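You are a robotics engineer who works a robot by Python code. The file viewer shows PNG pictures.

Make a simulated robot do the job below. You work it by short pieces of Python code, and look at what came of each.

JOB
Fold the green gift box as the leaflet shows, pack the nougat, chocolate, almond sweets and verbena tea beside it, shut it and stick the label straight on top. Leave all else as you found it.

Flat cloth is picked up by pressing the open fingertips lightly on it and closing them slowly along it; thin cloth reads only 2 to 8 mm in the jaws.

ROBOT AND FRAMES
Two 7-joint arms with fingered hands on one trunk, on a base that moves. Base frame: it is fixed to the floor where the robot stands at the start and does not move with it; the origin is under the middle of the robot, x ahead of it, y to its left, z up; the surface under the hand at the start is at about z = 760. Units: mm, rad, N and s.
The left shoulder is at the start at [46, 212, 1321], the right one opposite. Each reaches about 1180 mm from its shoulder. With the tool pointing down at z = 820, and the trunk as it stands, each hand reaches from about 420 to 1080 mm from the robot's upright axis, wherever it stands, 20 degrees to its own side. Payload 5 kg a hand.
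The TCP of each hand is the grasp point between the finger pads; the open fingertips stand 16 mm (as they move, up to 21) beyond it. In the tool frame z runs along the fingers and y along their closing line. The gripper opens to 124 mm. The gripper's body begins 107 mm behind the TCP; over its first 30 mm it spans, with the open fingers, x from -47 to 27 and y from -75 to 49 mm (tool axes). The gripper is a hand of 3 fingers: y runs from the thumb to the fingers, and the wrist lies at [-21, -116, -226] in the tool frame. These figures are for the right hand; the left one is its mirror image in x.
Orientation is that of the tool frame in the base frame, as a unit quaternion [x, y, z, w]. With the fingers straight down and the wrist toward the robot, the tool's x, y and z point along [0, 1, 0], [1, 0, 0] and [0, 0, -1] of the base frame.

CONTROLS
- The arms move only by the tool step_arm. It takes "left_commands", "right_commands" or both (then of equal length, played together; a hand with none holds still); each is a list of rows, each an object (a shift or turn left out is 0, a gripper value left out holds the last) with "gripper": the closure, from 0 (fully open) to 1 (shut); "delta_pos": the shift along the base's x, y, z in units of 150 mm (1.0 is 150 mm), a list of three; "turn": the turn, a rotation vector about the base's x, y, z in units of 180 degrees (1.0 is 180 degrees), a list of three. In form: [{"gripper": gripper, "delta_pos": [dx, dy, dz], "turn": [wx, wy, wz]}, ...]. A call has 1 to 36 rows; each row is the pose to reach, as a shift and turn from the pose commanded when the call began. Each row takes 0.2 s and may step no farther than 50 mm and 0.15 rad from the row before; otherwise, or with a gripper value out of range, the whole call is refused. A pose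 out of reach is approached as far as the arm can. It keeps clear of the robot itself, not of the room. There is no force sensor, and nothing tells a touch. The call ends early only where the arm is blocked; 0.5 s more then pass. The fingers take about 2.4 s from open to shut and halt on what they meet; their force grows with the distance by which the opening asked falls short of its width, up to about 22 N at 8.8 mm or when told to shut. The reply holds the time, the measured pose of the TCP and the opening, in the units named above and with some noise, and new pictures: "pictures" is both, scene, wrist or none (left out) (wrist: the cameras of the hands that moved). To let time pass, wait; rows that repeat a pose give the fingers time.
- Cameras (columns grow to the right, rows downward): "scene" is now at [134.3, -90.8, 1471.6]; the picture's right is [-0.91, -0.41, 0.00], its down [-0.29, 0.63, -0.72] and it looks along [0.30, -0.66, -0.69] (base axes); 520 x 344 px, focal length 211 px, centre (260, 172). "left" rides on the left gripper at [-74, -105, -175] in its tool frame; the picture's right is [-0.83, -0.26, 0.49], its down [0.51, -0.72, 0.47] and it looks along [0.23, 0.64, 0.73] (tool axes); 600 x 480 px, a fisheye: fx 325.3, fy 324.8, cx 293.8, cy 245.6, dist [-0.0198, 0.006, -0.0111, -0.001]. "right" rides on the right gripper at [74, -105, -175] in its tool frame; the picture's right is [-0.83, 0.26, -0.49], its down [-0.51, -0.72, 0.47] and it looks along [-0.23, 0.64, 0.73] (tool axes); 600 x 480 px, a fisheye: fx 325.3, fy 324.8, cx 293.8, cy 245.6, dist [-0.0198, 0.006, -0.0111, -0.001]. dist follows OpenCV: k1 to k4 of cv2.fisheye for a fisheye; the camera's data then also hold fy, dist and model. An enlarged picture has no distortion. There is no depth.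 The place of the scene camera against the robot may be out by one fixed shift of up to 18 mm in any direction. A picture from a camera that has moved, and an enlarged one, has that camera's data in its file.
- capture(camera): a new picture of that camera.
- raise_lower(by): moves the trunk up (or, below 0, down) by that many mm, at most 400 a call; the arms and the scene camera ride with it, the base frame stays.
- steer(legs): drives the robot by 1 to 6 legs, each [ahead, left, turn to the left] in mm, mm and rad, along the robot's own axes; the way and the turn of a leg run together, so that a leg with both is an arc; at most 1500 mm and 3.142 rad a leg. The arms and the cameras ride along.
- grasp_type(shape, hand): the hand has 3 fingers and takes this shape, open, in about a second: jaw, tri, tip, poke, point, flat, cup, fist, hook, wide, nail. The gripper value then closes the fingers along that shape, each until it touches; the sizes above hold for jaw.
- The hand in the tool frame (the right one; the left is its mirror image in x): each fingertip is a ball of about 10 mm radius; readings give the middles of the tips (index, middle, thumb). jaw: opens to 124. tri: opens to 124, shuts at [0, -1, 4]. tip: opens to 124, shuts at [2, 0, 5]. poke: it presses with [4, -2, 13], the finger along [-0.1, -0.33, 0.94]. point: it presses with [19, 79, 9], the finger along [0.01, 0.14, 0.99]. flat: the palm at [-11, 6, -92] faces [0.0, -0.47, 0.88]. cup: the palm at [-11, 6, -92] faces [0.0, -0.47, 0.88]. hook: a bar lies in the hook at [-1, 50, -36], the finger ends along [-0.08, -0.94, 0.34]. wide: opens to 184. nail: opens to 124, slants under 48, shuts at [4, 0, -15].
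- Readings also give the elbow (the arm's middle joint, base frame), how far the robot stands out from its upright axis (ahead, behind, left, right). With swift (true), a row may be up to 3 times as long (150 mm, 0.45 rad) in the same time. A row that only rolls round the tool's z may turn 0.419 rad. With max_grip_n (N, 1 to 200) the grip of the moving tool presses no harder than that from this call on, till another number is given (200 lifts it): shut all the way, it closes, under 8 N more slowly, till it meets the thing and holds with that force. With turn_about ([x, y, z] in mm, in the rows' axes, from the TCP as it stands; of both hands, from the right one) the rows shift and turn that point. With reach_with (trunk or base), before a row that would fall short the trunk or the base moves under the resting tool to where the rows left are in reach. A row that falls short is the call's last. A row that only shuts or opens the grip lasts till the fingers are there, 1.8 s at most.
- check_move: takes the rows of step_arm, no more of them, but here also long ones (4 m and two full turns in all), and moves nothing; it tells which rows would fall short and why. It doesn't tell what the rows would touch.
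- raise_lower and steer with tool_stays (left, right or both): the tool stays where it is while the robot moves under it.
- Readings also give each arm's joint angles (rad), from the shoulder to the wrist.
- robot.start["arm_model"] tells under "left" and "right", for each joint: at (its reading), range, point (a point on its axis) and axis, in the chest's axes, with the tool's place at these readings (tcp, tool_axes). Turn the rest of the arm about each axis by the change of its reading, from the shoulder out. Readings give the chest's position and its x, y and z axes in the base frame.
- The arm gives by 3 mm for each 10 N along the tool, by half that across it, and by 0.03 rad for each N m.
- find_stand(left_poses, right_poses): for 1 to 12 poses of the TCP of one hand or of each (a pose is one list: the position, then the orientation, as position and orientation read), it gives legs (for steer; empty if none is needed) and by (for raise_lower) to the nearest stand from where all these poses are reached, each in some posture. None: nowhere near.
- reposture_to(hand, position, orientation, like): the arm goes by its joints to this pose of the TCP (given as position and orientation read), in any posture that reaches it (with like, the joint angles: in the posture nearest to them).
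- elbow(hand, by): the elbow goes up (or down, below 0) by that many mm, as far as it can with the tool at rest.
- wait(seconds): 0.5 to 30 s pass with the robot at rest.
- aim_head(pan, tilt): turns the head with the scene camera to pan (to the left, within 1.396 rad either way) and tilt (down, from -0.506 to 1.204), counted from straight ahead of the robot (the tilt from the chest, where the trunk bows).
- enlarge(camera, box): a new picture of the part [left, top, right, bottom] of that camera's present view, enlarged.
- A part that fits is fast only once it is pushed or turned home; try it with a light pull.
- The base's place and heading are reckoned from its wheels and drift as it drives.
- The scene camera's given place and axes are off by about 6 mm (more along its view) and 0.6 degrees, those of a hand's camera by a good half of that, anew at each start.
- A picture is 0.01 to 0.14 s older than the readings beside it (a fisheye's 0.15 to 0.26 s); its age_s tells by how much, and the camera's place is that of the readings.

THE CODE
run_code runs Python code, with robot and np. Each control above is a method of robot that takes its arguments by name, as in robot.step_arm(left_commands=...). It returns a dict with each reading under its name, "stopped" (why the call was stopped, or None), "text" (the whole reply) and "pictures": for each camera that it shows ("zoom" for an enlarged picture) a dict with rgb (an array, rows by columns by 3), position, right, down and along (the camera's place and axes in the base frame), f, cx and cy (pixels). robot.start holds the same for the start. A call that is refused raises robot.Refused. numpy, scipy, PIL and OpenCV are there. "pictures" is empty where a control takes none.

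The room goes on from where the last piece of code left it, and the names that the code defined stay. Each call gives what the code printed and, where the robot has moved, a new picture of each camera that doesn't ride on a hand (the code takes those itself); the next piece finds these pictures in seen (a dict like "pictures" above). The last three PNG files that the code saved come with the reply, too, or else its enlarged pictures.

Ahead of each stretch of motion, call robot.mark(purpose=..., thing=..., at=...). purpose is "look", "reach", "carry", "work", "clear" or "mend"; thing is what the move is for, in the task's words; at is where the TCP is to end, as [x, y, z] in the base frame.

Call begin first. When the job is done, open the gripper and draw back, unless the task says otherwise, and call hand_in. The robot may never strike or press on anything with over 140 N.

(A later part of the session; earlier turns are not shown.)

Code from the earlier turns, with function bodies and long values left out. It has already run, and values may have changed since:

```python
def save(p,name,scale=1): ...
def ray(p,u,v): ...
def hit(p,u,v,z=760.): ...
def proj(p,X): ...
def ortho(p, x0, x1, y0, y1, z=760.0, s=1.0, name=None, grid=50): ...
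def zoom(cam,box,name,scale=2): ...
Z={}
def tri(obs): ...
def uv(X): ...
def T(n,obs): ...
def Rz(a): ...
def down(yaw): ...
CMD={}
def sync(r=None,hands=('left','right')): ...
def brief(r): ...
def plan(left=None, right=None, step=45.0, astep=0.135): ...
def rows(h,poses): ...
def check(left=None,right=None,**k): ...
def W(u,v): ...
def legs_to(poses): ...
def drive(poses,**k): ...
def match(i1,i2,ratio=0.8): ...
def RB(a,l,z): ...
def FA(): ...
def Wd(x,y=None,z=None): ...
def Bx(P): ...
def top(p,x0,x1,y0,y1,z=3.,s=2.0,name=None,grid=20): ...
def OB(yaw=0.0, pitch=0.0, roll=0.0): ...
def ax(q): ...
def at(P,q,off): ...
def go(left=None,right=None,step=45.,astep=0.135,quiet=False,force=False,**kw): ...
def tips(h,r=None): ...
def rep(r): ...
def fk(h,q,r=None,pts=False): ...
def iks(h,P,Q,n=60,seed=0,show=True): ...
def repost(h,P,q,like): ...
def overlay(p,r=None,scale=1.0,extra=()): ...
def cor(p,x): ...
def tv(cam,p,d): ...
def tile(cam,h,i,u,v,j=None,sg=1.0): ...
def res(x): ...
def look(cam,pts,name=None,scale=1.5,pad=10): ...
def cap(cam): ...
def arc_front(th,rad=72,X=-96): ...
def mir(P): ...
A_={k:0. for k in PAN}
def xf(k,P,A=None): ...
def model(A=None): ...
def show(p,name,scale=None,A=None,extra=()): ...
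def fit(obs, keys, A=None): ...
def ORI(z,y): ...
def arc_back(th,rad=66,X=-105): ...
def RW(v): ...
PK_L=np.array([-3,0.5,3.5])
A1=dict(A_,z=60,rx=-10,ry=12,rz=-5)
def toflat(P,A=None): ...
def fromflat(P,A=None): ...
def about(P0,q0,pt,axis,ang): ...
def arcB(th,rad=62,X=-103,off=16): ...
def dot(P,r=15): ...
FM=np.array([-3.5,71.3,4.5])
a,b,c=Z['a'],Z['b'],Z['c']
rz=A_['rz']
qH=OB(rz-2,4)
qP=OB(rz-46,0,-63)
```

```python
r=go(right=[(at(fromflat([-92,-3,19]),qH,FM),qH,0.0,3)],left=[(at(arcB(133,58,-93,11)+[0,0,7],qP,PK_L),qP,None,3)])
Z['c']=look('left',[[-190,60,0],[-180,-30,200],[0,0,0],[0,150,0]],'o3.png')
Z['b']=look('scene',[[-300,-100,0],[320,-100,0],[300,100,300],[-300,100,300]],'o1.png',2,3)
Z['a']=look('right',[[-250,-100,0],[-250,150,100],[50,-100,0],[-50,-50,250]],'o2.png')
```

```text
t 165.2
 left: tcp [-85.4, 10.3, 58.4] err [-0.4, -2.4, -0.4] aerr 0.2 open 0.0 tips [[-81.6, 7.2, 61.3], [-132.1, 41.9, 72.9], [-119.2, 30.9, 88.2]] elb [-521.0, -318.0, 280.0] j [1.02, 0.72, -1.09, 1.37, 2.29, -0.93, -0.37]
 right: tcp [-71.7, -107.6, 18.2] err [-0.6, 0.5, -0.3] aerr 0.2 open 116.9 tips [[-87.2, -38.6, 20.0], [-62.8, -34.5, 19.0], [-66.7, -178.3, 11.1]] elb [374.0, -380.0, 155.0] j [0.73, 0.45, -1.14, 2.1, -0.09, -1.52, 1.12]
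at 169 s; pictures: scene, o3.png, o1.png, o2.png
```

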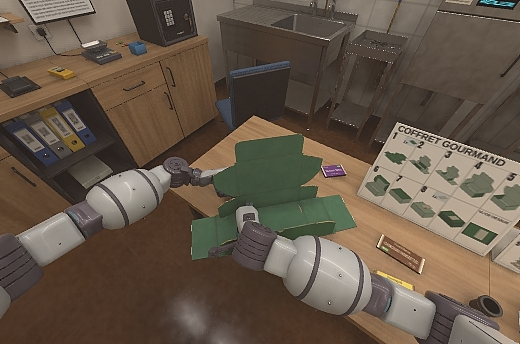

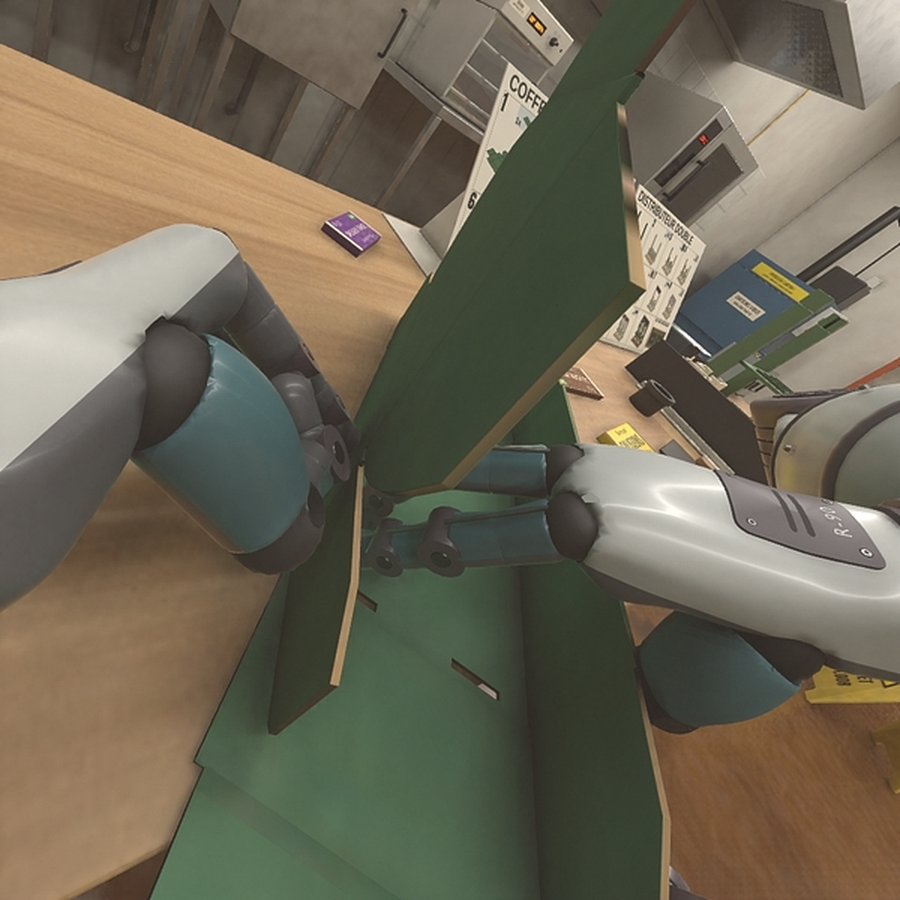

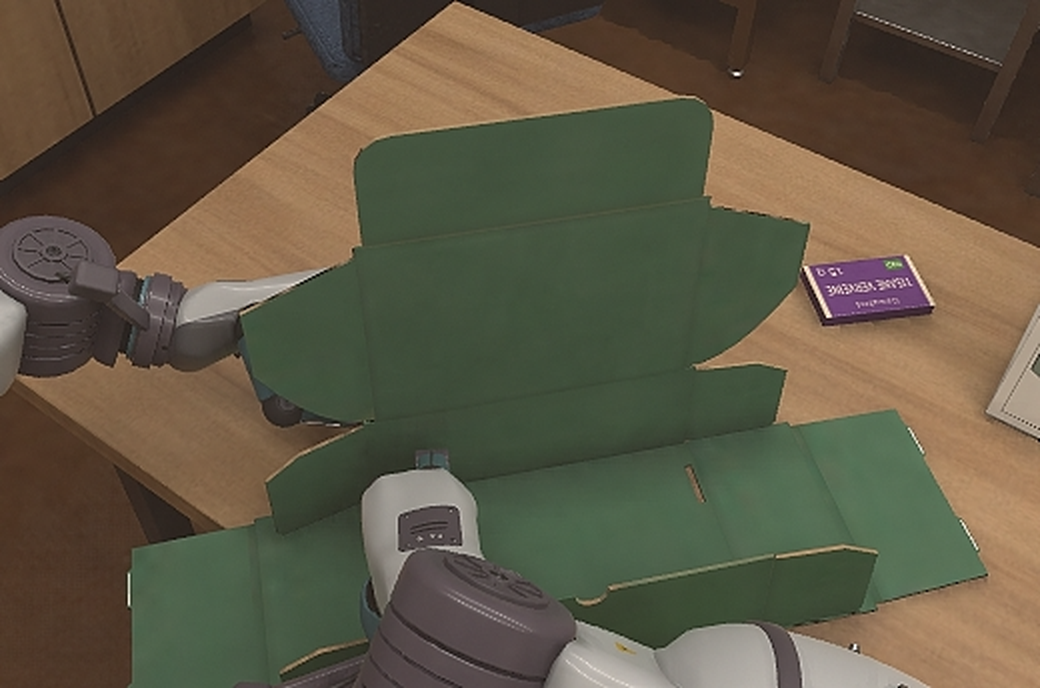

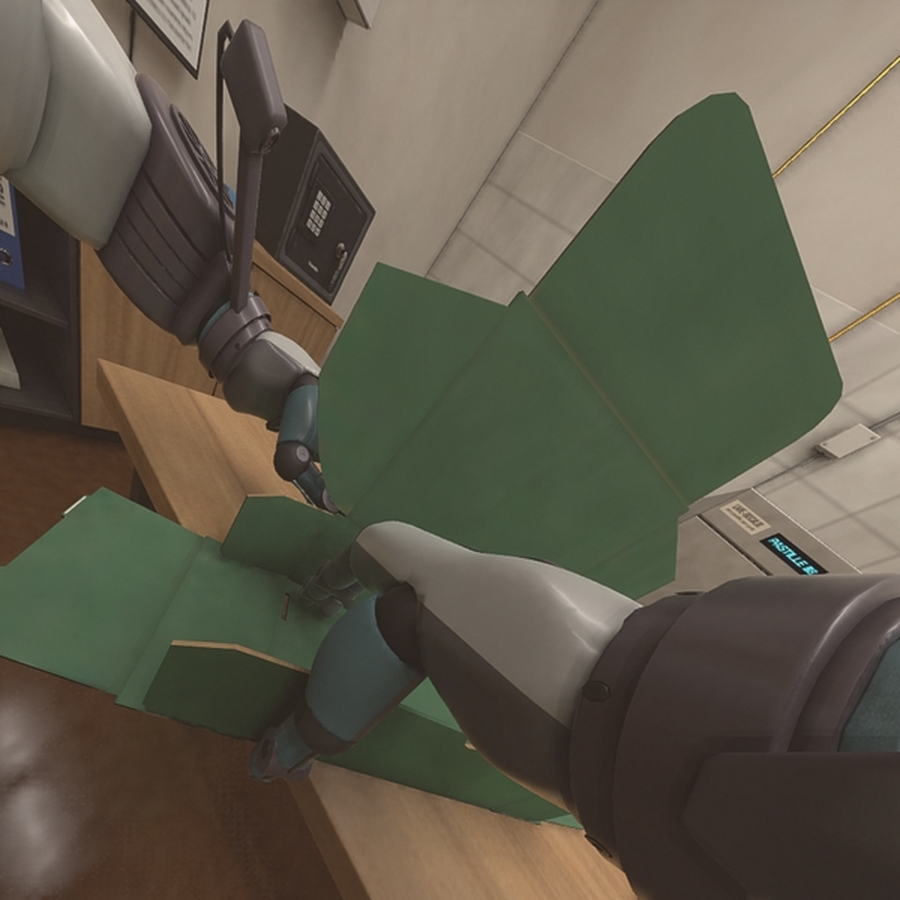

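```python
a,b,c=Z['a'],Z['b'],Z['c']
A1.update(y=-60,rz=11,B=80)
fit([(c,1.5,(335,685),'eBL',(-188,138,0)),(c,1.5,(638,290),'dL',(-181,274,0)),(c,1.5,(360,467),'B',(-117,156,0)),(c,1.5,(475,679),'base',(-113.5,-40.5,1.2)),(c,1.5,(196,763),'SL',(-201,77,1.2)),
     (b,2,(266,481),'eBL',(-188,138,0)),(b,2,(133,549),'IL',(-286,71,1.2)),(b,2,(240,314),'dL',(-181,274,0)),(b,2,(695,483),'base',(113.5,40.5,1.2)),(b,2,(809,223),'dR',(181,274,0)),(b,2,(894,410),'IR',(286,71,1.2)),(b,2,(988,575),'IR',(286,-71,1.2)),(b,2,(785,370),'eBR',(188,138,0)),(b,2,(877,552),'eFR',(187.6,-139.5,0)),(b,2,(711,197),'lid',(110,304,0)),(b,2,(353,248),'lid',(-110,304,0)),
     (a,1.5,(104,487),'IL',(-286,71,1.2)),(a,1.5,(173,642),'eFL',(-187.6,-139.5,0)),(a,1.5,(379,262),'dL',(-181,274,0)),(a,1.5,(286,607),'base',(-113.5,40.5,1.2)),(a,1.5,(246,496),'eBL',(-188,138,0))],['x','y','rz','F','B','lid','eBL','dL'],A1)
A_.update(A1)
def edge(P): P=np.array(P); return (P[...,0]+36)*0.58+(P[...,1]+157)*0.81
print(toflat(tips('right')).round(),toflat(tips('left')).round(),[round(float(edge(xf('base',p)))) for p in ((-117,-75),(-117,75),(117,-75),(0,0))])
```

```text
{'x': 23.3, 'y': -64.2, 'rz': 12.5, 'F': 99.1, 'B': 83.3, 'lid': -1.7, 'eBL': 14.8, 'dL': 4.7} res [1.9 3.  2.2 0.5 1.4 2.3 1.5 3.9 0.6 1.9 1.7 1.3 0.9 0.7 3.2 4.7 1.3 2.
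 1.6 1.7 3.1]
[[-102.   49.   20.]
 [ -78.   48.   19.]
 [-113.  -92.   11.]] [[ -87.   92.   61.]
 [-129.  137.   73.]
 [-119.  124.   88.]] [-27, 73, 146, 110]
at 169 s; pictures: none, as the robot has not moved
```

```python
A_['F']=85; rz=A_['rz']
def FW(P): return Wd(fromflat(P))
qEL=OB(rz,0,-35); qER=OB(rz,0,35)
robot.mark(purpose="reach",thing="green gift box (ears)",at=FW([-165,0,30]).tolist())
r=go(left=[(at(fromflat([-120,118,60]),qP,PK_L),qP,None),(at(fromflat([-225,118,62]),OB(rz-35,0,-58),PK_L),OB(rz-35,0,-58),None),(FW([-245,40,80]),OB(rz-12,0,-42),None),(FW([-235,0,75]),qEL,None)],
     right=[(FW([-95,-38,60]),OB(rz-3,3),0.0),(FW([-40,-42,125]),OB(rz,3,5),0.0),(FW([170,-30,130]),OB(rz,0,25),0.0),(FW([235,0,75]),qER,0.0)],quiet=True)
robot.grasp_type(shape='wide',hand='left'); r=robot.grasp_type(shape='wide',hand='right'); rep(r); print(r['left_fingertips'],r['right_fingertips'])
Z['c']=look('left',[[-200,120,0],[-200,-170,0],[0,-170,100],[0,50,150]],'o3.png')
Z['b']=look('scene',[[-350,-200,0],[350,-150,0],[300,100,300],[-300,100,300]],'o1.png',2,3)
Z['a']=look('right',[[250,150,0],[250,-140,0],[50,-140,100],[50,50,150]],'o2.png')
```

```text
t 176.8
 left: tcp [-204.3, -116.7, 74.9] err [1.8, -1.7, -0.1] aerr 0.1 open 183.6 tips [[-229.4, -19.0, 95.5], [-248.3, -22.2, 80.2], [-193.1, -220.3, 91.4]] elb [-661.0, -526.0, 358.0] j [0.46, 1.18, -0.82, 2.27, 0.18, -0.69, 1.76]
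 right: tcp [251.1, -14.6, 74.4] err [-1.7, -1.2, -0.6] aerr 0.3 open 182.4 tips [[232.0, 83.8, 94.0], [250.7, 88.9, 79.6], [284.7, -112.2, 89.6]] elb [622.0, -473.0, 366.0] j [0.66, 1.16, -0.76, 1.85, 1.52, -0.54, 0.28]
[[-9.1, 100.8, -18.8], [15.4, 101.8, -17.3], [-0.2, -103.6, -20.1]] [[8.6, 100.2, -17.5], [-15.5, 101.1, -16.8], [-0.5, -102.5, -19.2]]
at 177 s; pictures: scene, o3.png, o1.png, o2.png
```

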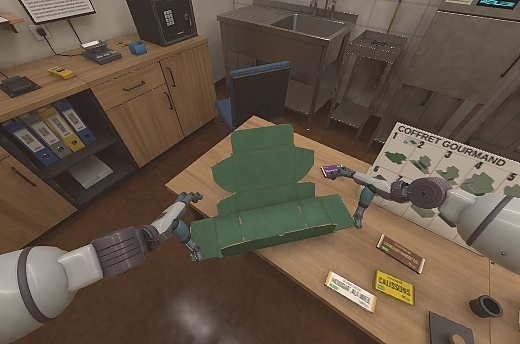

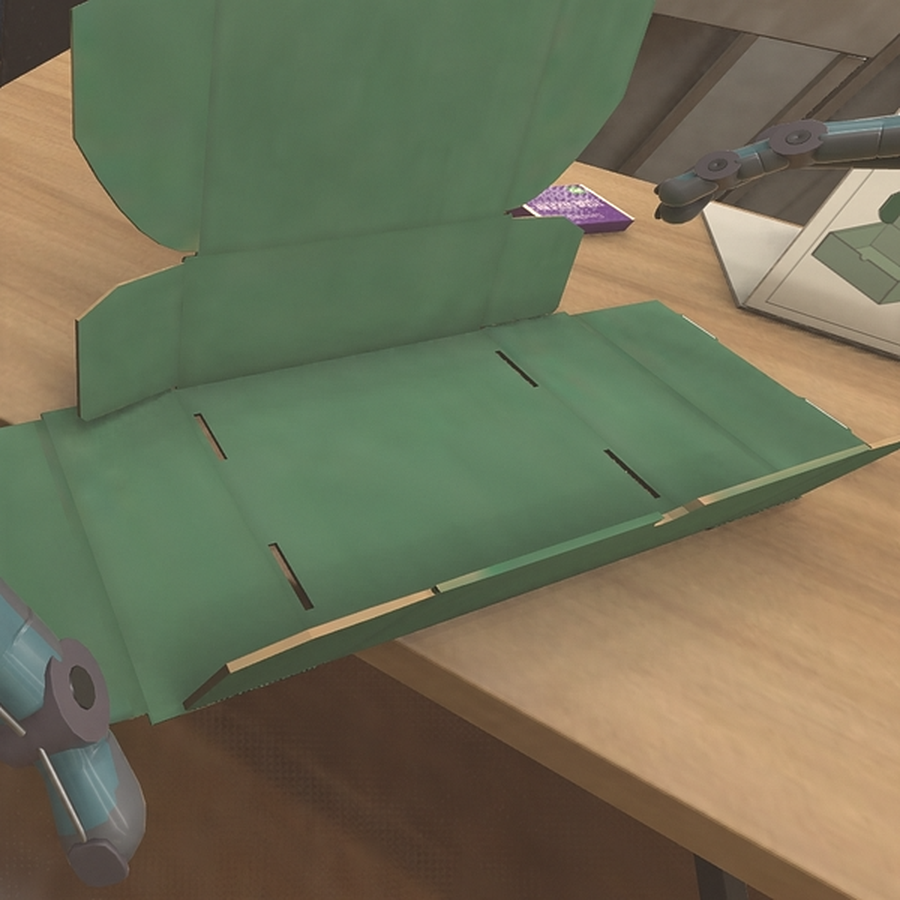

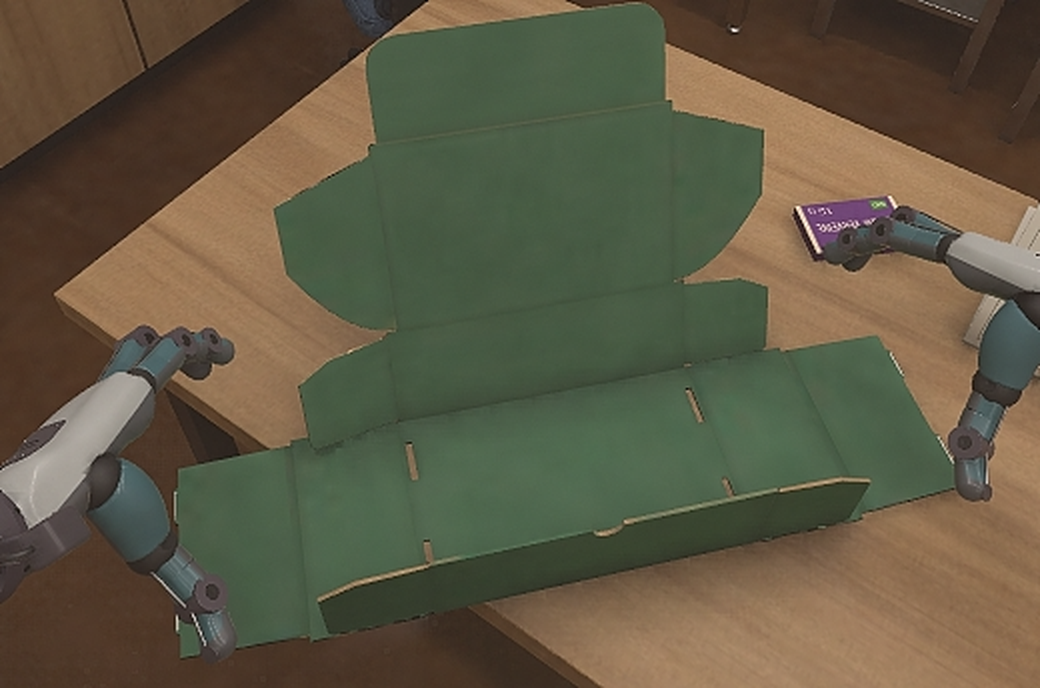

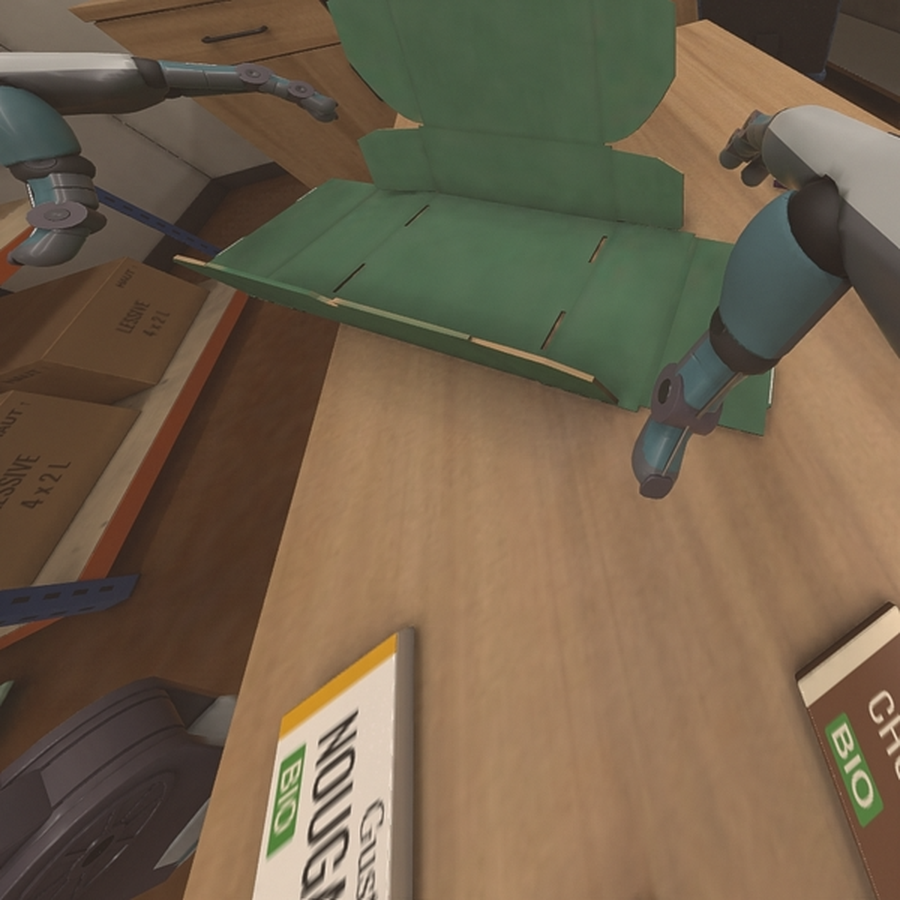

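```python
a,b,c=Z['a'],Z['b'],Z['c']
fit([(c,1.5,(79,320),'eBL',(-188,138,0)),(c,1.5,(211,436),'base',(-113.5,40.5,1.2)),(c,1.5,(291,576),'base',(-113.5,-40.5,1.2)),(c,1.5,(517,368),'base',(113.5,40.5,1.2)),(c,1.5,(632,473),'base',(113.5,-40.5,1.2)),(c,1.5,(229,668),'eFL',(-187.6,-139.5,0)),(c,1.5,(437,590),'F',(-117,-157,0)),
     (b,2,(300,386),'eBL',(-188,138,0)),(b,2,(274,209),'dL',(-181,274,0)),(b,2,(695,405),'base',(113.5,40.5,1.2)),(b,2,(412,461),'base',(-113.5,40.5,1.2)),(b,2,(764,129),'dR',(181,274,0)),(b,2,(878,336),'IR',(286,71,1.2)),(b,2,(768,287),'eBR',(188,138,0)),(b,2,(869,481),'eFR',(187.6,-139.5,0)),(b,2,(319,600),'eFL',(-187.6,-139.5,0)),
     (a,1.5,(598,249),'base',(113.5,40.5,1.2)),(a,1.5,(553,330),'base',(113.5,-40.5,1.2)),(a,1.5,(417,215),'base',(-113.5,40.5,1.2)),(a,1.5,(595,380),'eFR',(187.6,-139.5,0)),(a,1.5,(684,174),'eBR',(188,138,0)),(a,1.5,(764,435),'IR',(286,-71,1.2))],['x','y','rz','F','B','lid','eBL','eBR','eFL','eFR'])
rz=A_['rz']; qEL=OB(rz,0,-35); qER=OB(rz,0,35)
r=go(left=[(FW([-215,0,24]),qEL,0),(FW([-152,0,20]),qEL,0,3)],right=[(FW([215,0,24]),qER,0),(FW([152,0,20]),qER,0,3)],step=35)
print(toflat(tips('left')).round(),toflat(tips('right')).round())
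Z['b']=look('scene',[[-300,-200,0],[300,-150,0],[250,100,200],[-250,100,200]],None,2,3); show(Z['b'],'o1.png')
```

```text
{'x': 22.7, 'y': -64.3, 'rz': 13.1, 'F': 88.4, 'B': 68.4, 'lid': -3.2, 'eBL': 13.5, 'eBR': -2.6, 'eFL': -0.0, 'eFR': 1.0} res [2.  2.9 2.7 2.3 2.2 3.2 3.2 1.8 2.8 0.3 0.4 1.  1.1 1.3 1.2 0.9 1.1 1.
 0.9 3.5 2.  3.2]
t 178.3
 left: tcp [-125.2, -99.6, 20.6] err [0.1, -0.7, 0.6] aerr 0.4 open 183.7 tips [[-151.0, -2.0, 40.9], [-169.9, -5.3, 25.6], [-112.8, -202.4, 37.0]] elb [-593.0, -507.0, 263.0] j [0.48, 0.94, -0.88, 2.17, 0.09, -0.79, 1.69]
 right: tcp [170.8, -29.8, 19.4] err [0.1, 0.0, -0.6] aerr 0.4 open 183.8 tips [[151.8, 69.6, 39.3], [169.8, 75.0, 25.1], [206.4, -127.8, 36.3]] elb [591.0, -455.0, 308.0] j [0.65, 1.02, -0.83, 1.86, 1.23, -0.52, 0.47]
[[-155.  100.   41.]
 [-174.  101.   26.]
 [-163. -104.   37.]] [[ 156.  101.   39.]
 [ 175.  102.   25.]
 [ 164. -104.   36.]]
at 178 s; pictures: scene, o1.png
```

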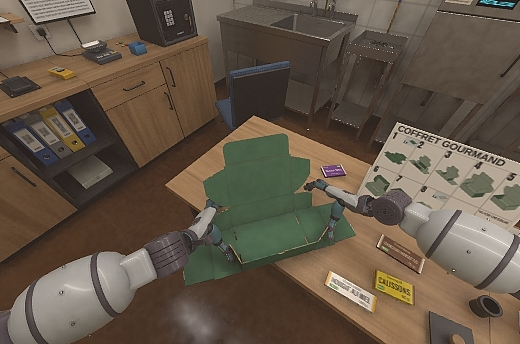

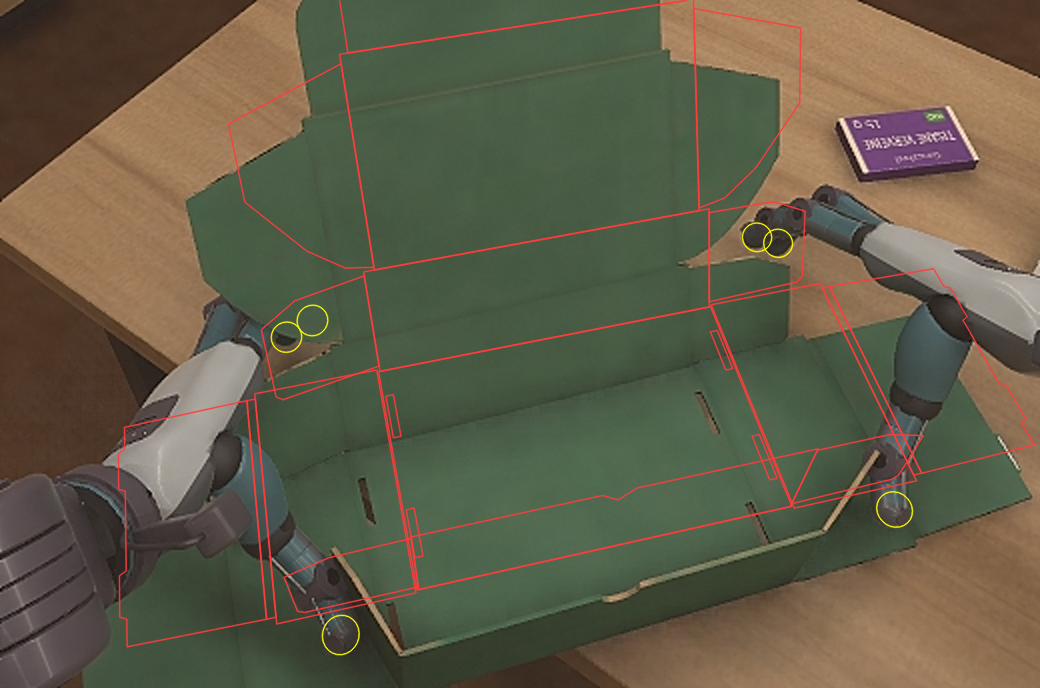

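```python
Z['b']=look('scene',[[-300,-260,0],[300,-150,0],[250,60,200],[-250,60,200]],'o1.png',2,3)
Z['c']=look('left',[[-200,60,0],[-150,-240,0],[50,-220,100],[0,0,150]],'o3.png')
Z['a']=look('right',[[220,100,0],[250,-180,0],[0,-200,100],[50,0,150]],'o2.png')
```

```text
at 178 s; pictures: o1.png, o3.png, o2.png
```

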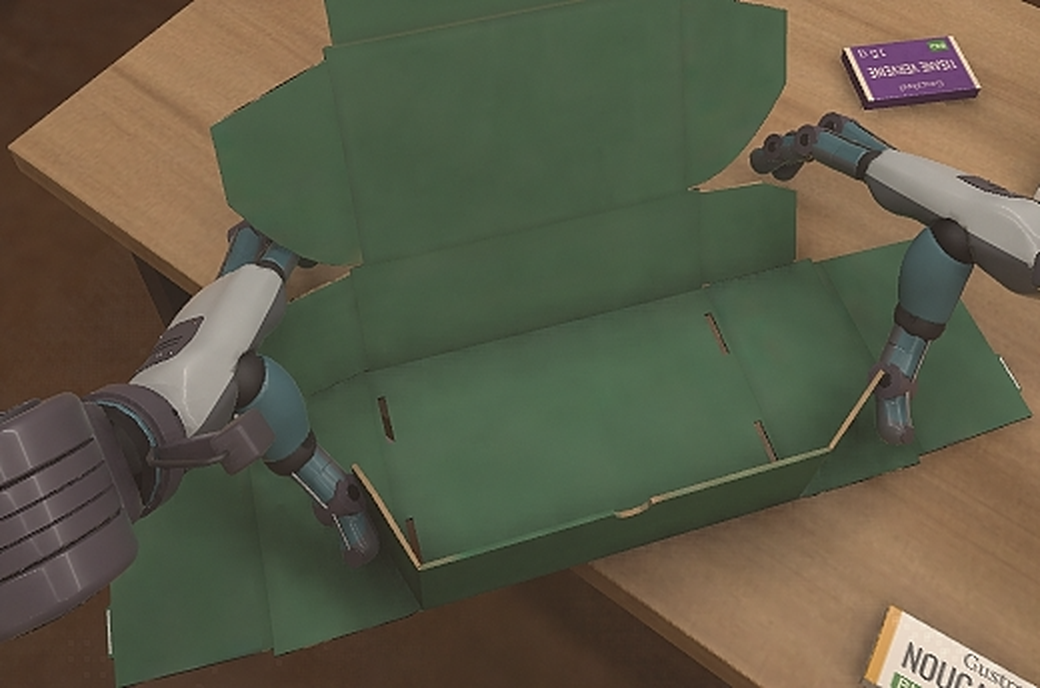

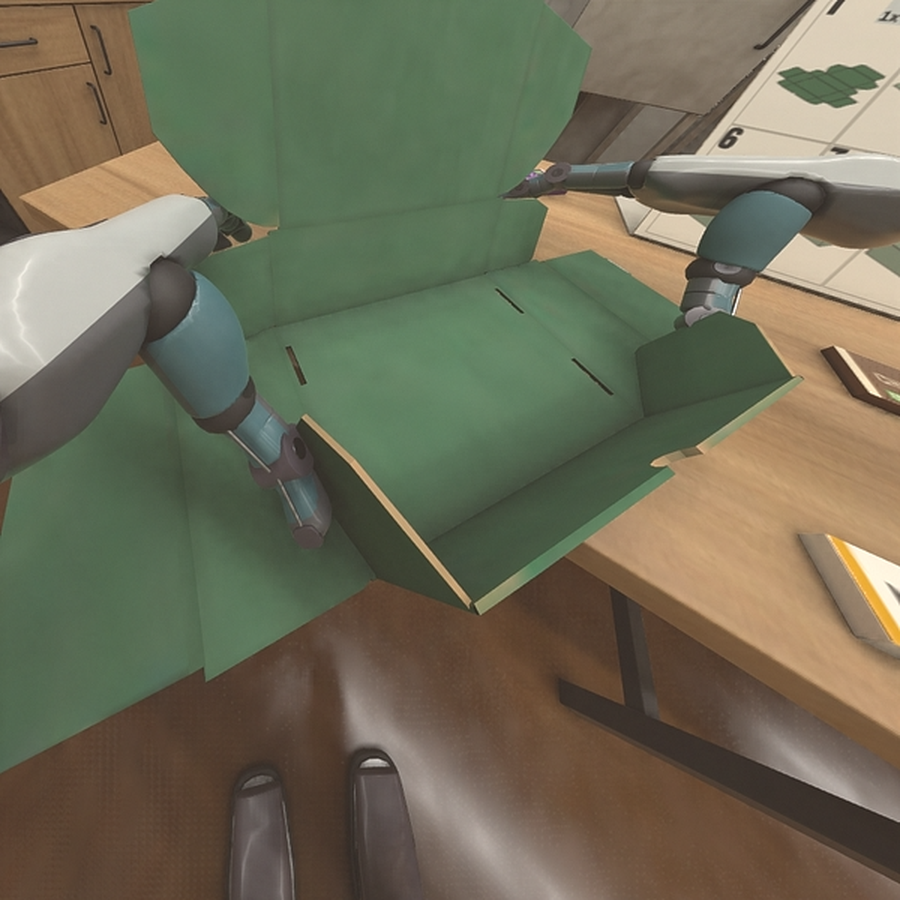

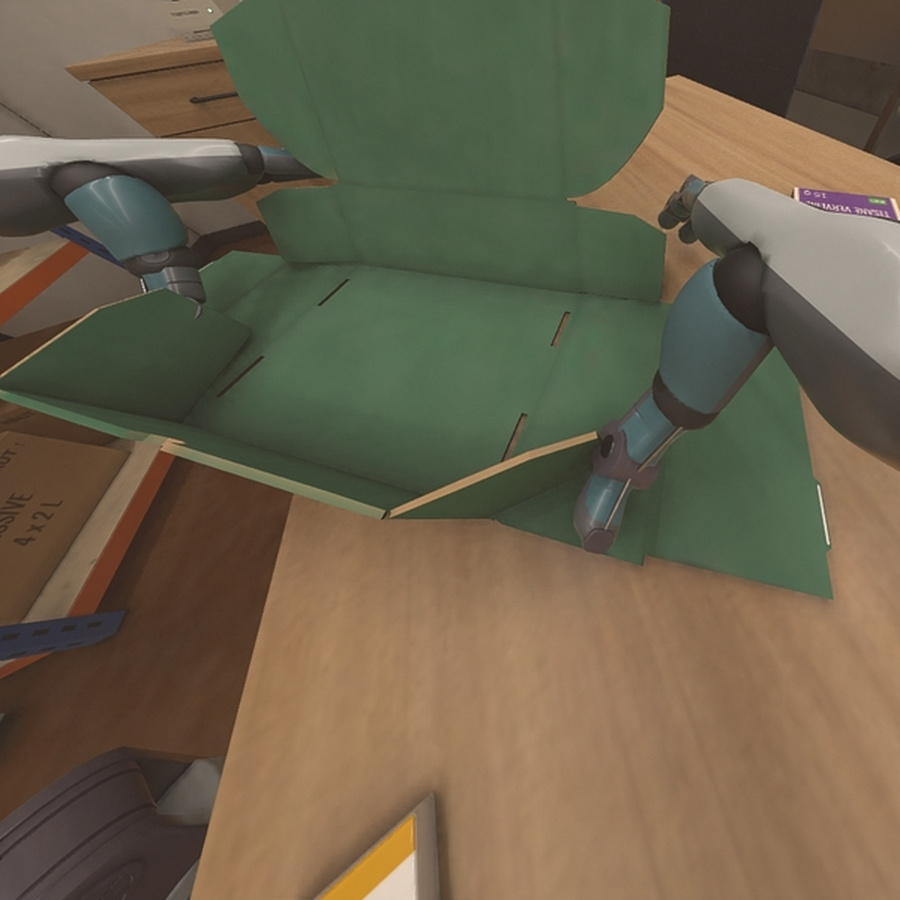

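```python
a,b,c=Z['a'],Z['b'],Z['c']
A_.update(y=-120,eFL=60,eFR=55,z=0,rx=0,ry=0)
fit([(c,1.5,(296,365),'base',(-113.5,40.5,1.2)),(c,1.5,(509,301),'base',(113.5,40.5,1.2)),(c,1.5,(592,376),'base',(113.5,-40.5,1.2)),(c,1.5,(305,417),'eFL',(-187.6,-139.5,0)),(c,1.5,(476,609),'F',(-117,-157,0)),(c,1.5,(800,378),'F',(117,-157,0)),(c,1.5,(207,681),'SL',(-201,-77,0)),(c,1.5,(546,207),'eBR',(188,138,0)),
     (b,2,(211,127),'dL',(-181,274,0)),(b,2,(716,333),'base',(113.5,40.5,1.2)),(b,2,(386,418),'base',(-113.5,40.5,1.2)),(b,2,(787,10),'dR',(181,274,0)),(b,2,(1032,415),'IR',(286,-71,1.2)),(b,2,(796,192),'eBR',(188,138,0)),(b,2,(882,371),'eFR',(187.6,-139.5,0)),(b,2,(356,465),'eFL',(-187.6,-139.5,0)),(b,2,(420,569),'F',(-117,-157,0)),(b,2,(830,450),'F',(117,-157,0)),
     (a,1.5,(561,329),'base',(113.5,40.5,1.2)),(a,1.5,(333,292),'base',(-113.5,40.5,1.2)),(a,1.5,(241,376),'base',(-113.5,-40.5,1.2)),(a,1.5,(596,435),'eFR',(187.6,-139.5,0)),(a,1.5,(665,236),'eBR',(188,138,0)),(a,1.5,(833,599),'IR',(286,-71,1.2)),(a,1.5,(385,516),'F',(117,-157,0)),(a,1.5,(257,202),'eBL',(-188,138,0))],['x','y','z','rx','ry','rz','F','B','lid','eBL','eBR','eFL','eFR'])
print(toflat(tips('left')).round(),toflat(tips('right')).round(),[round(float(edge(xf('base',p)))) for p in ((-117,-75),(-117,75),(117,-75),(0,0))])
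```

```text
{'x': 12.6, 'y': -118.8, 'z': 1.3, 'rx': 0.3, 'ry': 1.5, 'rz': 16.9, 'F': 87.4, 'B': 66.5, 'lid': -2.5, 'eBL': 14.0, 'eBR': -1.1, 'eFL': 71.0, 'eFR': 33.6} res [2.6 1.4 0.2 2.1 2.4 1.8 1.1 1.3 2.3 0.5 1.7 1.4 2.1 1.7 0.3 2.1 0.4 1.1
 0.2 0.8 0.8 0.9 0.3 3.5 1.  0.3]
[[-123.  160.   36.]
 [-142.  162.   20.]
 [-145.  -43.   34.]] [[187. 140.  43.]
 [206. 140.  29.]
 [182. -65.  42.]] [-79, 12, 106, 59]
at 178 s; pictures: none, as the robot has not moved
```

```python
robot.mark(purpose="mend",thing="green gift box (back wall)",at=FW([-30,-68,12]).tolist())
pr=toflat(Bx(CMD['right'][0])); pl=toflat(Bx(CMD['left'][0])); print(pr,pl)
r=go(right=[(FW(pr+[45,-10,8]),None,0,3),(FW(pr+[70,-20,60]),None,0),(FW([190,-40,135]),OB(16,0,20),0)],
     left=[None,(FW(pl+[-45,-5,8]),None,0,3),(FW(pl+[-100,10,30]),OB(5,0,-45),0)],quiet=True)
robot.grasp_type(shape='jaw',hand='right'); r=robot.grasp_type(shape='poke',hand='left'); rep(r)
Z['b']=look('scene',[[-300,-260,0],[300,-150,0],[250,60,200],[-250,60,200]],'o1.png',2,3)
Z['c']=look('left',[[-200,60,0],[-150,-240,0],[50,-220,100],[0,0,150]],'o3.png')
Z['a']=look('right',[[220,100,0],[250,-180,0],[-100,-200,100],[-50,0,150]],'o2.png')
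```

```text
[176.67810945  39.31019257  24.12211789] [-126.54986183   59.46288775   16.20591238]
t 183.7
 left: tcp [-224.1, -119.5, 43.9] err [0.3, -1.1, -2.3] aerr 0.4 open 0.0 tips [[-218.4, -111.1, 43.3], [-270.4, -127.8, 72.5], [-246.7, -122.6, 85.6]] elb [-671.0, -537.0, 379.0] j [0.42, 1.23, -0.84, 2.11, 0.24, -0.27, 1.72]
 right: tcp [204.4, -101.8, 135.6] err [-1.6, -0.1, 0.6] aerr 0.2 open 116.4 tips [[176.0, -35.9, 135.2], [196.1, -29.5, 125.5], [224.2, -172.3, 133.0]] elb [644.0, -492.0, 408.0] j [0.63, 1.26, -0.74, 2.25, 0.92, -0.74, 0.79]
at 187 s; pictures: scene, o1.png, o3.png, o2.png
```

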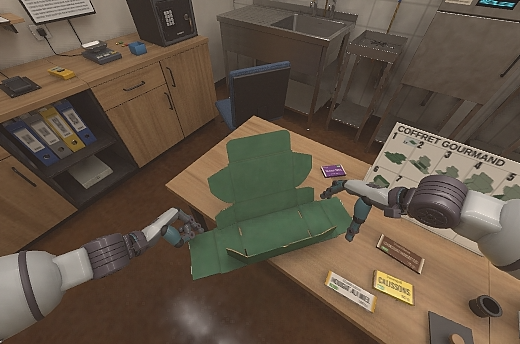

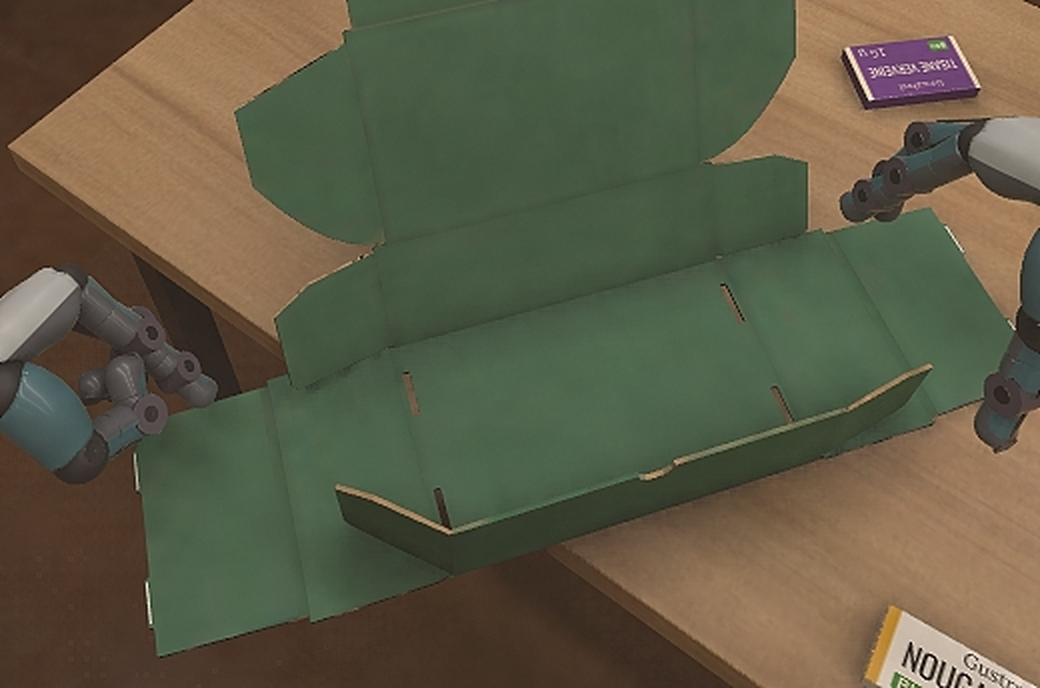

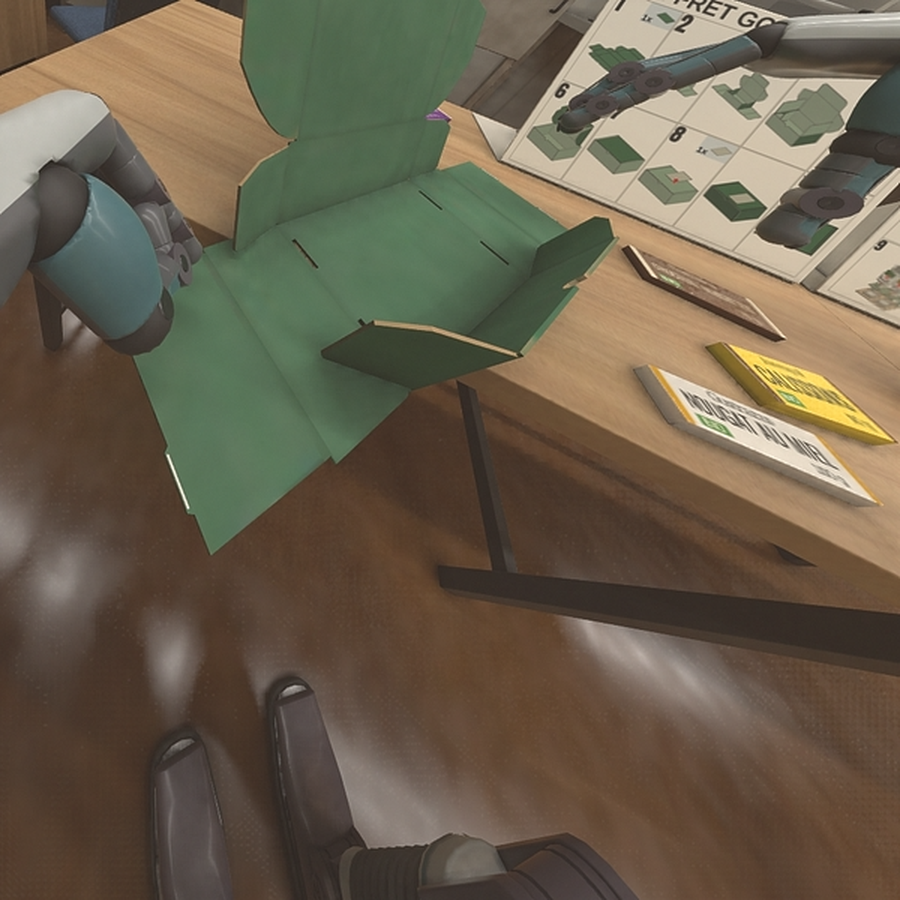

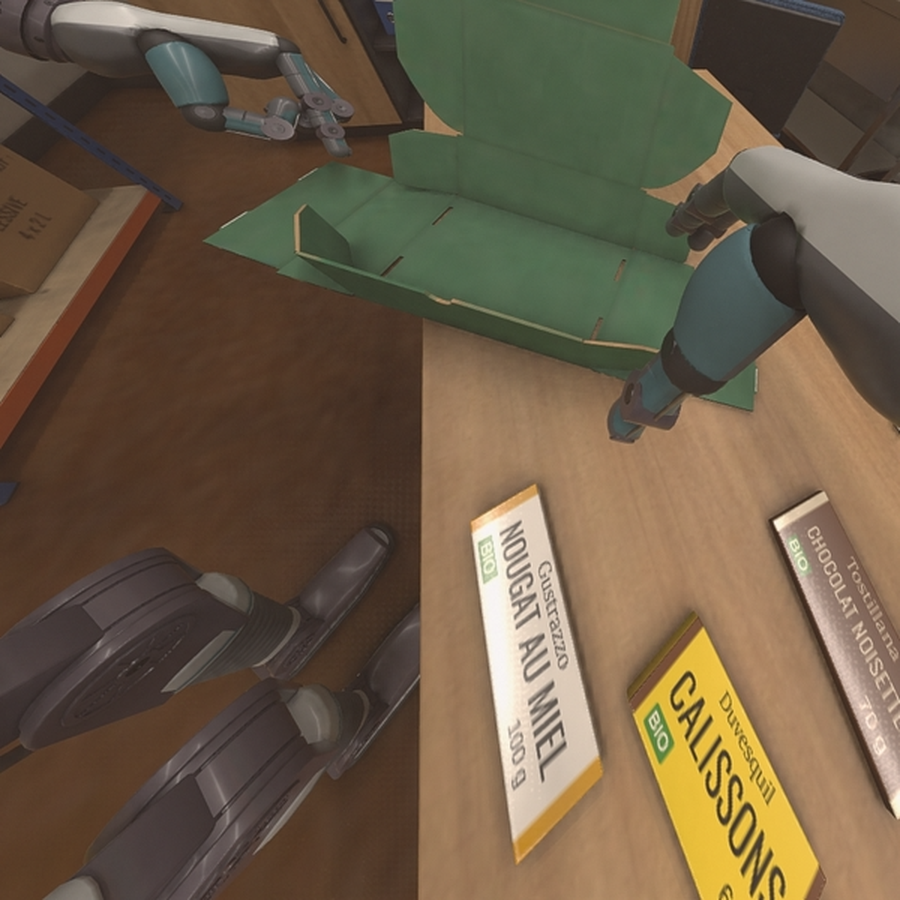

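```python
a,b,c=Z['a'],Z['b'],Z['c']
A_.update(z=0,rx=0,ry=0,eFL=40,eFR=10)
fit([(c,1.5,(305,254),'base',(-113.5,40.5,1.2)),(c,1.5,(431,200),'base',(113.5,40.5,1.2)),(c,1.5,(494,252),'base',(113.5,-40.5,1.2)),(c,1.5,(374,323),'eFL',(-187.6,-139.5,0)),(c,1.5,(521,354),'F',(-117,-157,0)),(c,1.5,(211,554),'IL',(-286,-71,0)),(c,1.5,(240,187),'eBL',(-188,138,0)),
     (b,2,(235,113),'dL',(-181,274,0)),(b,2,(733,303),'base',(113.5,40.5,1.2)),(b,2,(411,393),'base',(-113.5,40.5,1.2)),(b,2,(931,208),'IR',(286,71,1.2)),(b,2,(807,162),'eBR',(188,138,0)),(b,2,(931,367),'eFR',(187.6,-139.5,0)),(b,2,(337,486),'eFL',(-187.6,-139.5,0)),(b,2,(451,532),'F',(-117,-157,0)),(b,2,(847,409),'F',(117,-157,0)),(b,2,(275,319),'eBL',(-188,138,0)),
     (a,1.5,(621,270),'base',(113.5,40.5,1.2)),(a,1.5,(443,216),'base',(-113.5,40.5,1.2)),(a,1.5,(753,410),'IR',(286,-71,1.2)),(a,1.5,(584,341),'F',(117,-157,0)),(a,1.5,(392,135),'eBL',(-188,138,0))],['x','y','rz','F','B','lid','eBL','eBR','eFL','eFR'])
print([round(float(edge(xf('base',p)))) for p in ((-117,-75),(-117,75),(-125,77),(0,0),(-45,3))])
rz=A_['rz']; qH=OB(rz-6,4); qP=OB(rz-60,0,-65)
print('cam rel tip',toflat(Bx(at(fromflat([-48,125,45]),qP,PK_L)+qP.apply([-74,-105,-175]))).round())
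robot.mark(purpose="reach",thing="green gift box (back wall)",at=at(fromflat([-48,125,45]),qP,PK_L).tolist())
r=go(right=[(at(fromflat([40,0,130]),qH,FM),qH,0.0),(at(fromflat([-45,3,100]),qH,FM),qH,0.0),(at(fromflat([-45,3,20]),qH,FM),qH,0.0),(at(fromflat([-45,3,6]),qH,FM),qH,0.0,3)],
     left=[(at(fromflat([-235,135,48]),OB(rz-25,0,-55),PK_L),OB(rz-25,0,-55),None),(at(fromflat([-150,160,42]),OB(rz-50,0,-63),PK_L),OB(rz-50,0,-63),None),(at(fromflat([-60,135,42]),qP,PK_L),qP,None),(at(fromflat([-48,120,45]),qP,PK_L),qP,None)],step=40)
Z['b']=look('scene',[[-300,-260,0],[300,-150,0],[250,60,250],[-300,100,250]],None,2,3); show(Z['b'],'o1.png')
Z['c']=look('left',[[-150,-60,0],[-150,0,150],[50,0,0],[0,100,0]]); show(Z['c'],'o3.png')
```

```text
{'x': 26.6, 'y': -97.3, 'rz': 17.8, 'F': 87.1, 'B': 67.4, 'lid': -3.7, 'eBL': 13.5, 'eBR': 0.8, 'eFL': 40.8, 'eFR': 10.3} res [2.4 1.7 1.3 3.3 2.8 0.6 2.5 2.8 0.8 1.2 2.1 0.3 0.8 1.6 1.2 1.5 0.7 1.5
 1.2 3.8 1.1 2.1]
[-53, 36, 30, 85, 50]
cam rel tip [-205.  186.  185.]
t 192.3
 left: tcp [-57.7, 2.4, 43.2] err [1.8, -2.5, -0.6] aerr 0.2 open 0.0 tips [[-52.7, -0.6, 45.9], [-103.0, 36.4, 54.7], [-90.7, 27.3, 71.6]] elb [-489.0, -197.0, 424.0] j [1.6, 0.64, -2.12, 1.3, 0.17, 0.82, 2.14]
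 right: tcp [-6.5, -179.6, 10.3] err [-0.5, -0.7, 4.8] aerr 1.6 open 116.9 tips [[-28.9, -111.5, 13.6], [-4.7, -105.3, 12.3], [8.3, -250.7, 0.8]] elb [459.0, -450.0, 177.0] j [0.59, 0.65, -1.14, 2.27, -0.14, -1.39, 1.09]
at 195 s; pictures: scene, o1.png, o3.png
```

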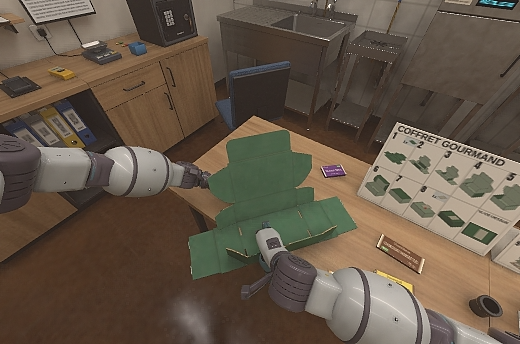

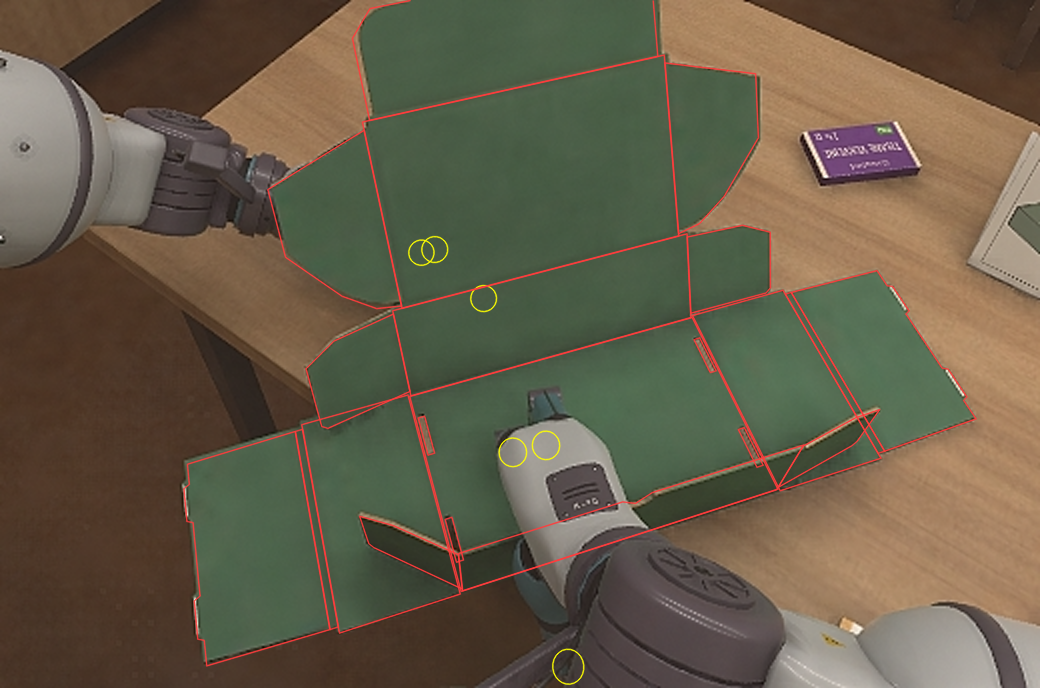

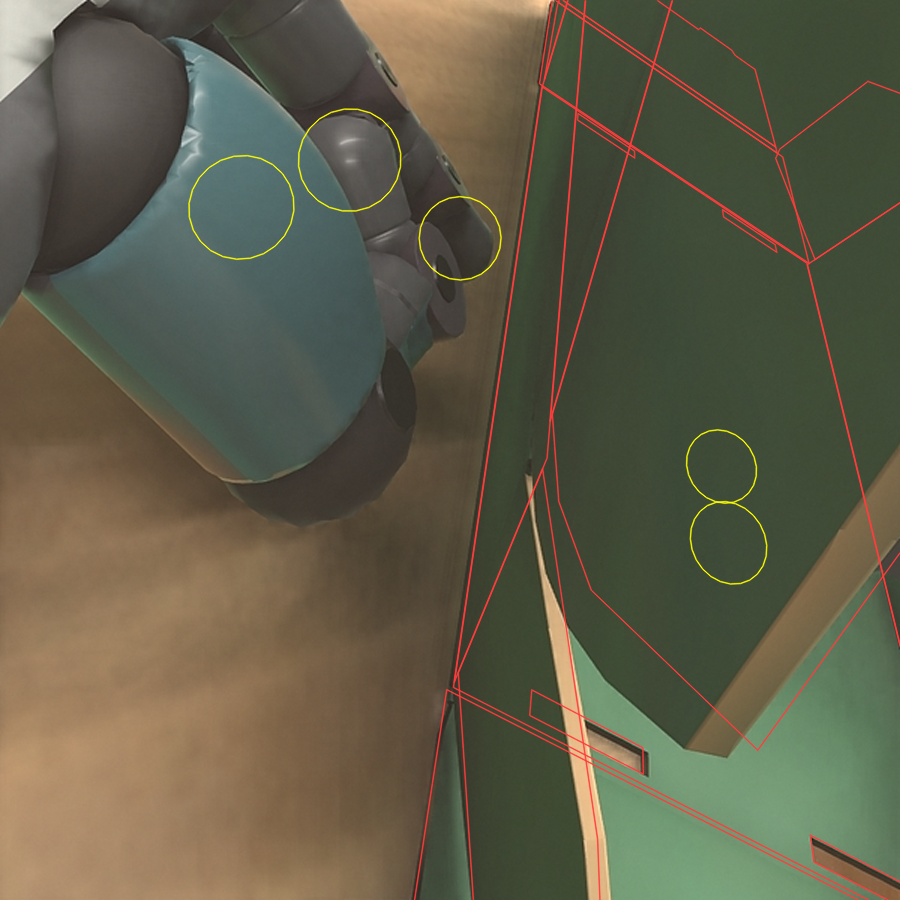

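```python
robot.mark(purpose="work",thing="green gift box (back wall)",at=at(arcB(127,58,-48,11),qP,PK_L).tolist())
r=go(left=[(at(arcB(t,58,-48,11),qP,PK_L),qP,None) for t in (70,82,94,104,113,120,126,127)])
Z['b']=look('scene',[[-300,-260,0],[300,-150,0],[250,60,250],[-300,100,250]],None,2,3); show(Z['b'],'o1.png',A=dict(A_,B=120,lid=0))
Z['c']=look('left',[[-200,-160,0],[-150,-150,150],[50,0,0],[0,50,0]]); show(Z['c'],'o3.png',A=dict(A_,B=120,lid=0))
```

```text
t 197.3
 left: tcp [-38.9, -62.8, 55.9] err [-0.9, -0.9, 1.2] aerr 0.3 open 0.0 tips [[-34.2, -66.0, 58.2], [-84.3, -28.8, 67.3], [-73.4, -37.7, 84.4]] elb [-521.0, -214.0, 437.0] j [1.62, 0.71, -2.13, 1.53, 0.19, 0.67, 2.08]
 right: tcp [-6.9, -179.4, 9.8] err [-0.9, -0.5, 4.3] aerr 1.7 open 116.8 tips [[-29.4, -111.3, 13.3], [-6.8, -106.3, 12.3], [8.1, -250.4, 0.1]] elb [459.0, -451.0, 175.0] j [0.59, 0.65, -1.14, 2.27, -0.15, -1.39, 1.09]
at 200 s; pictures: scene, o1.png, o3.png
```

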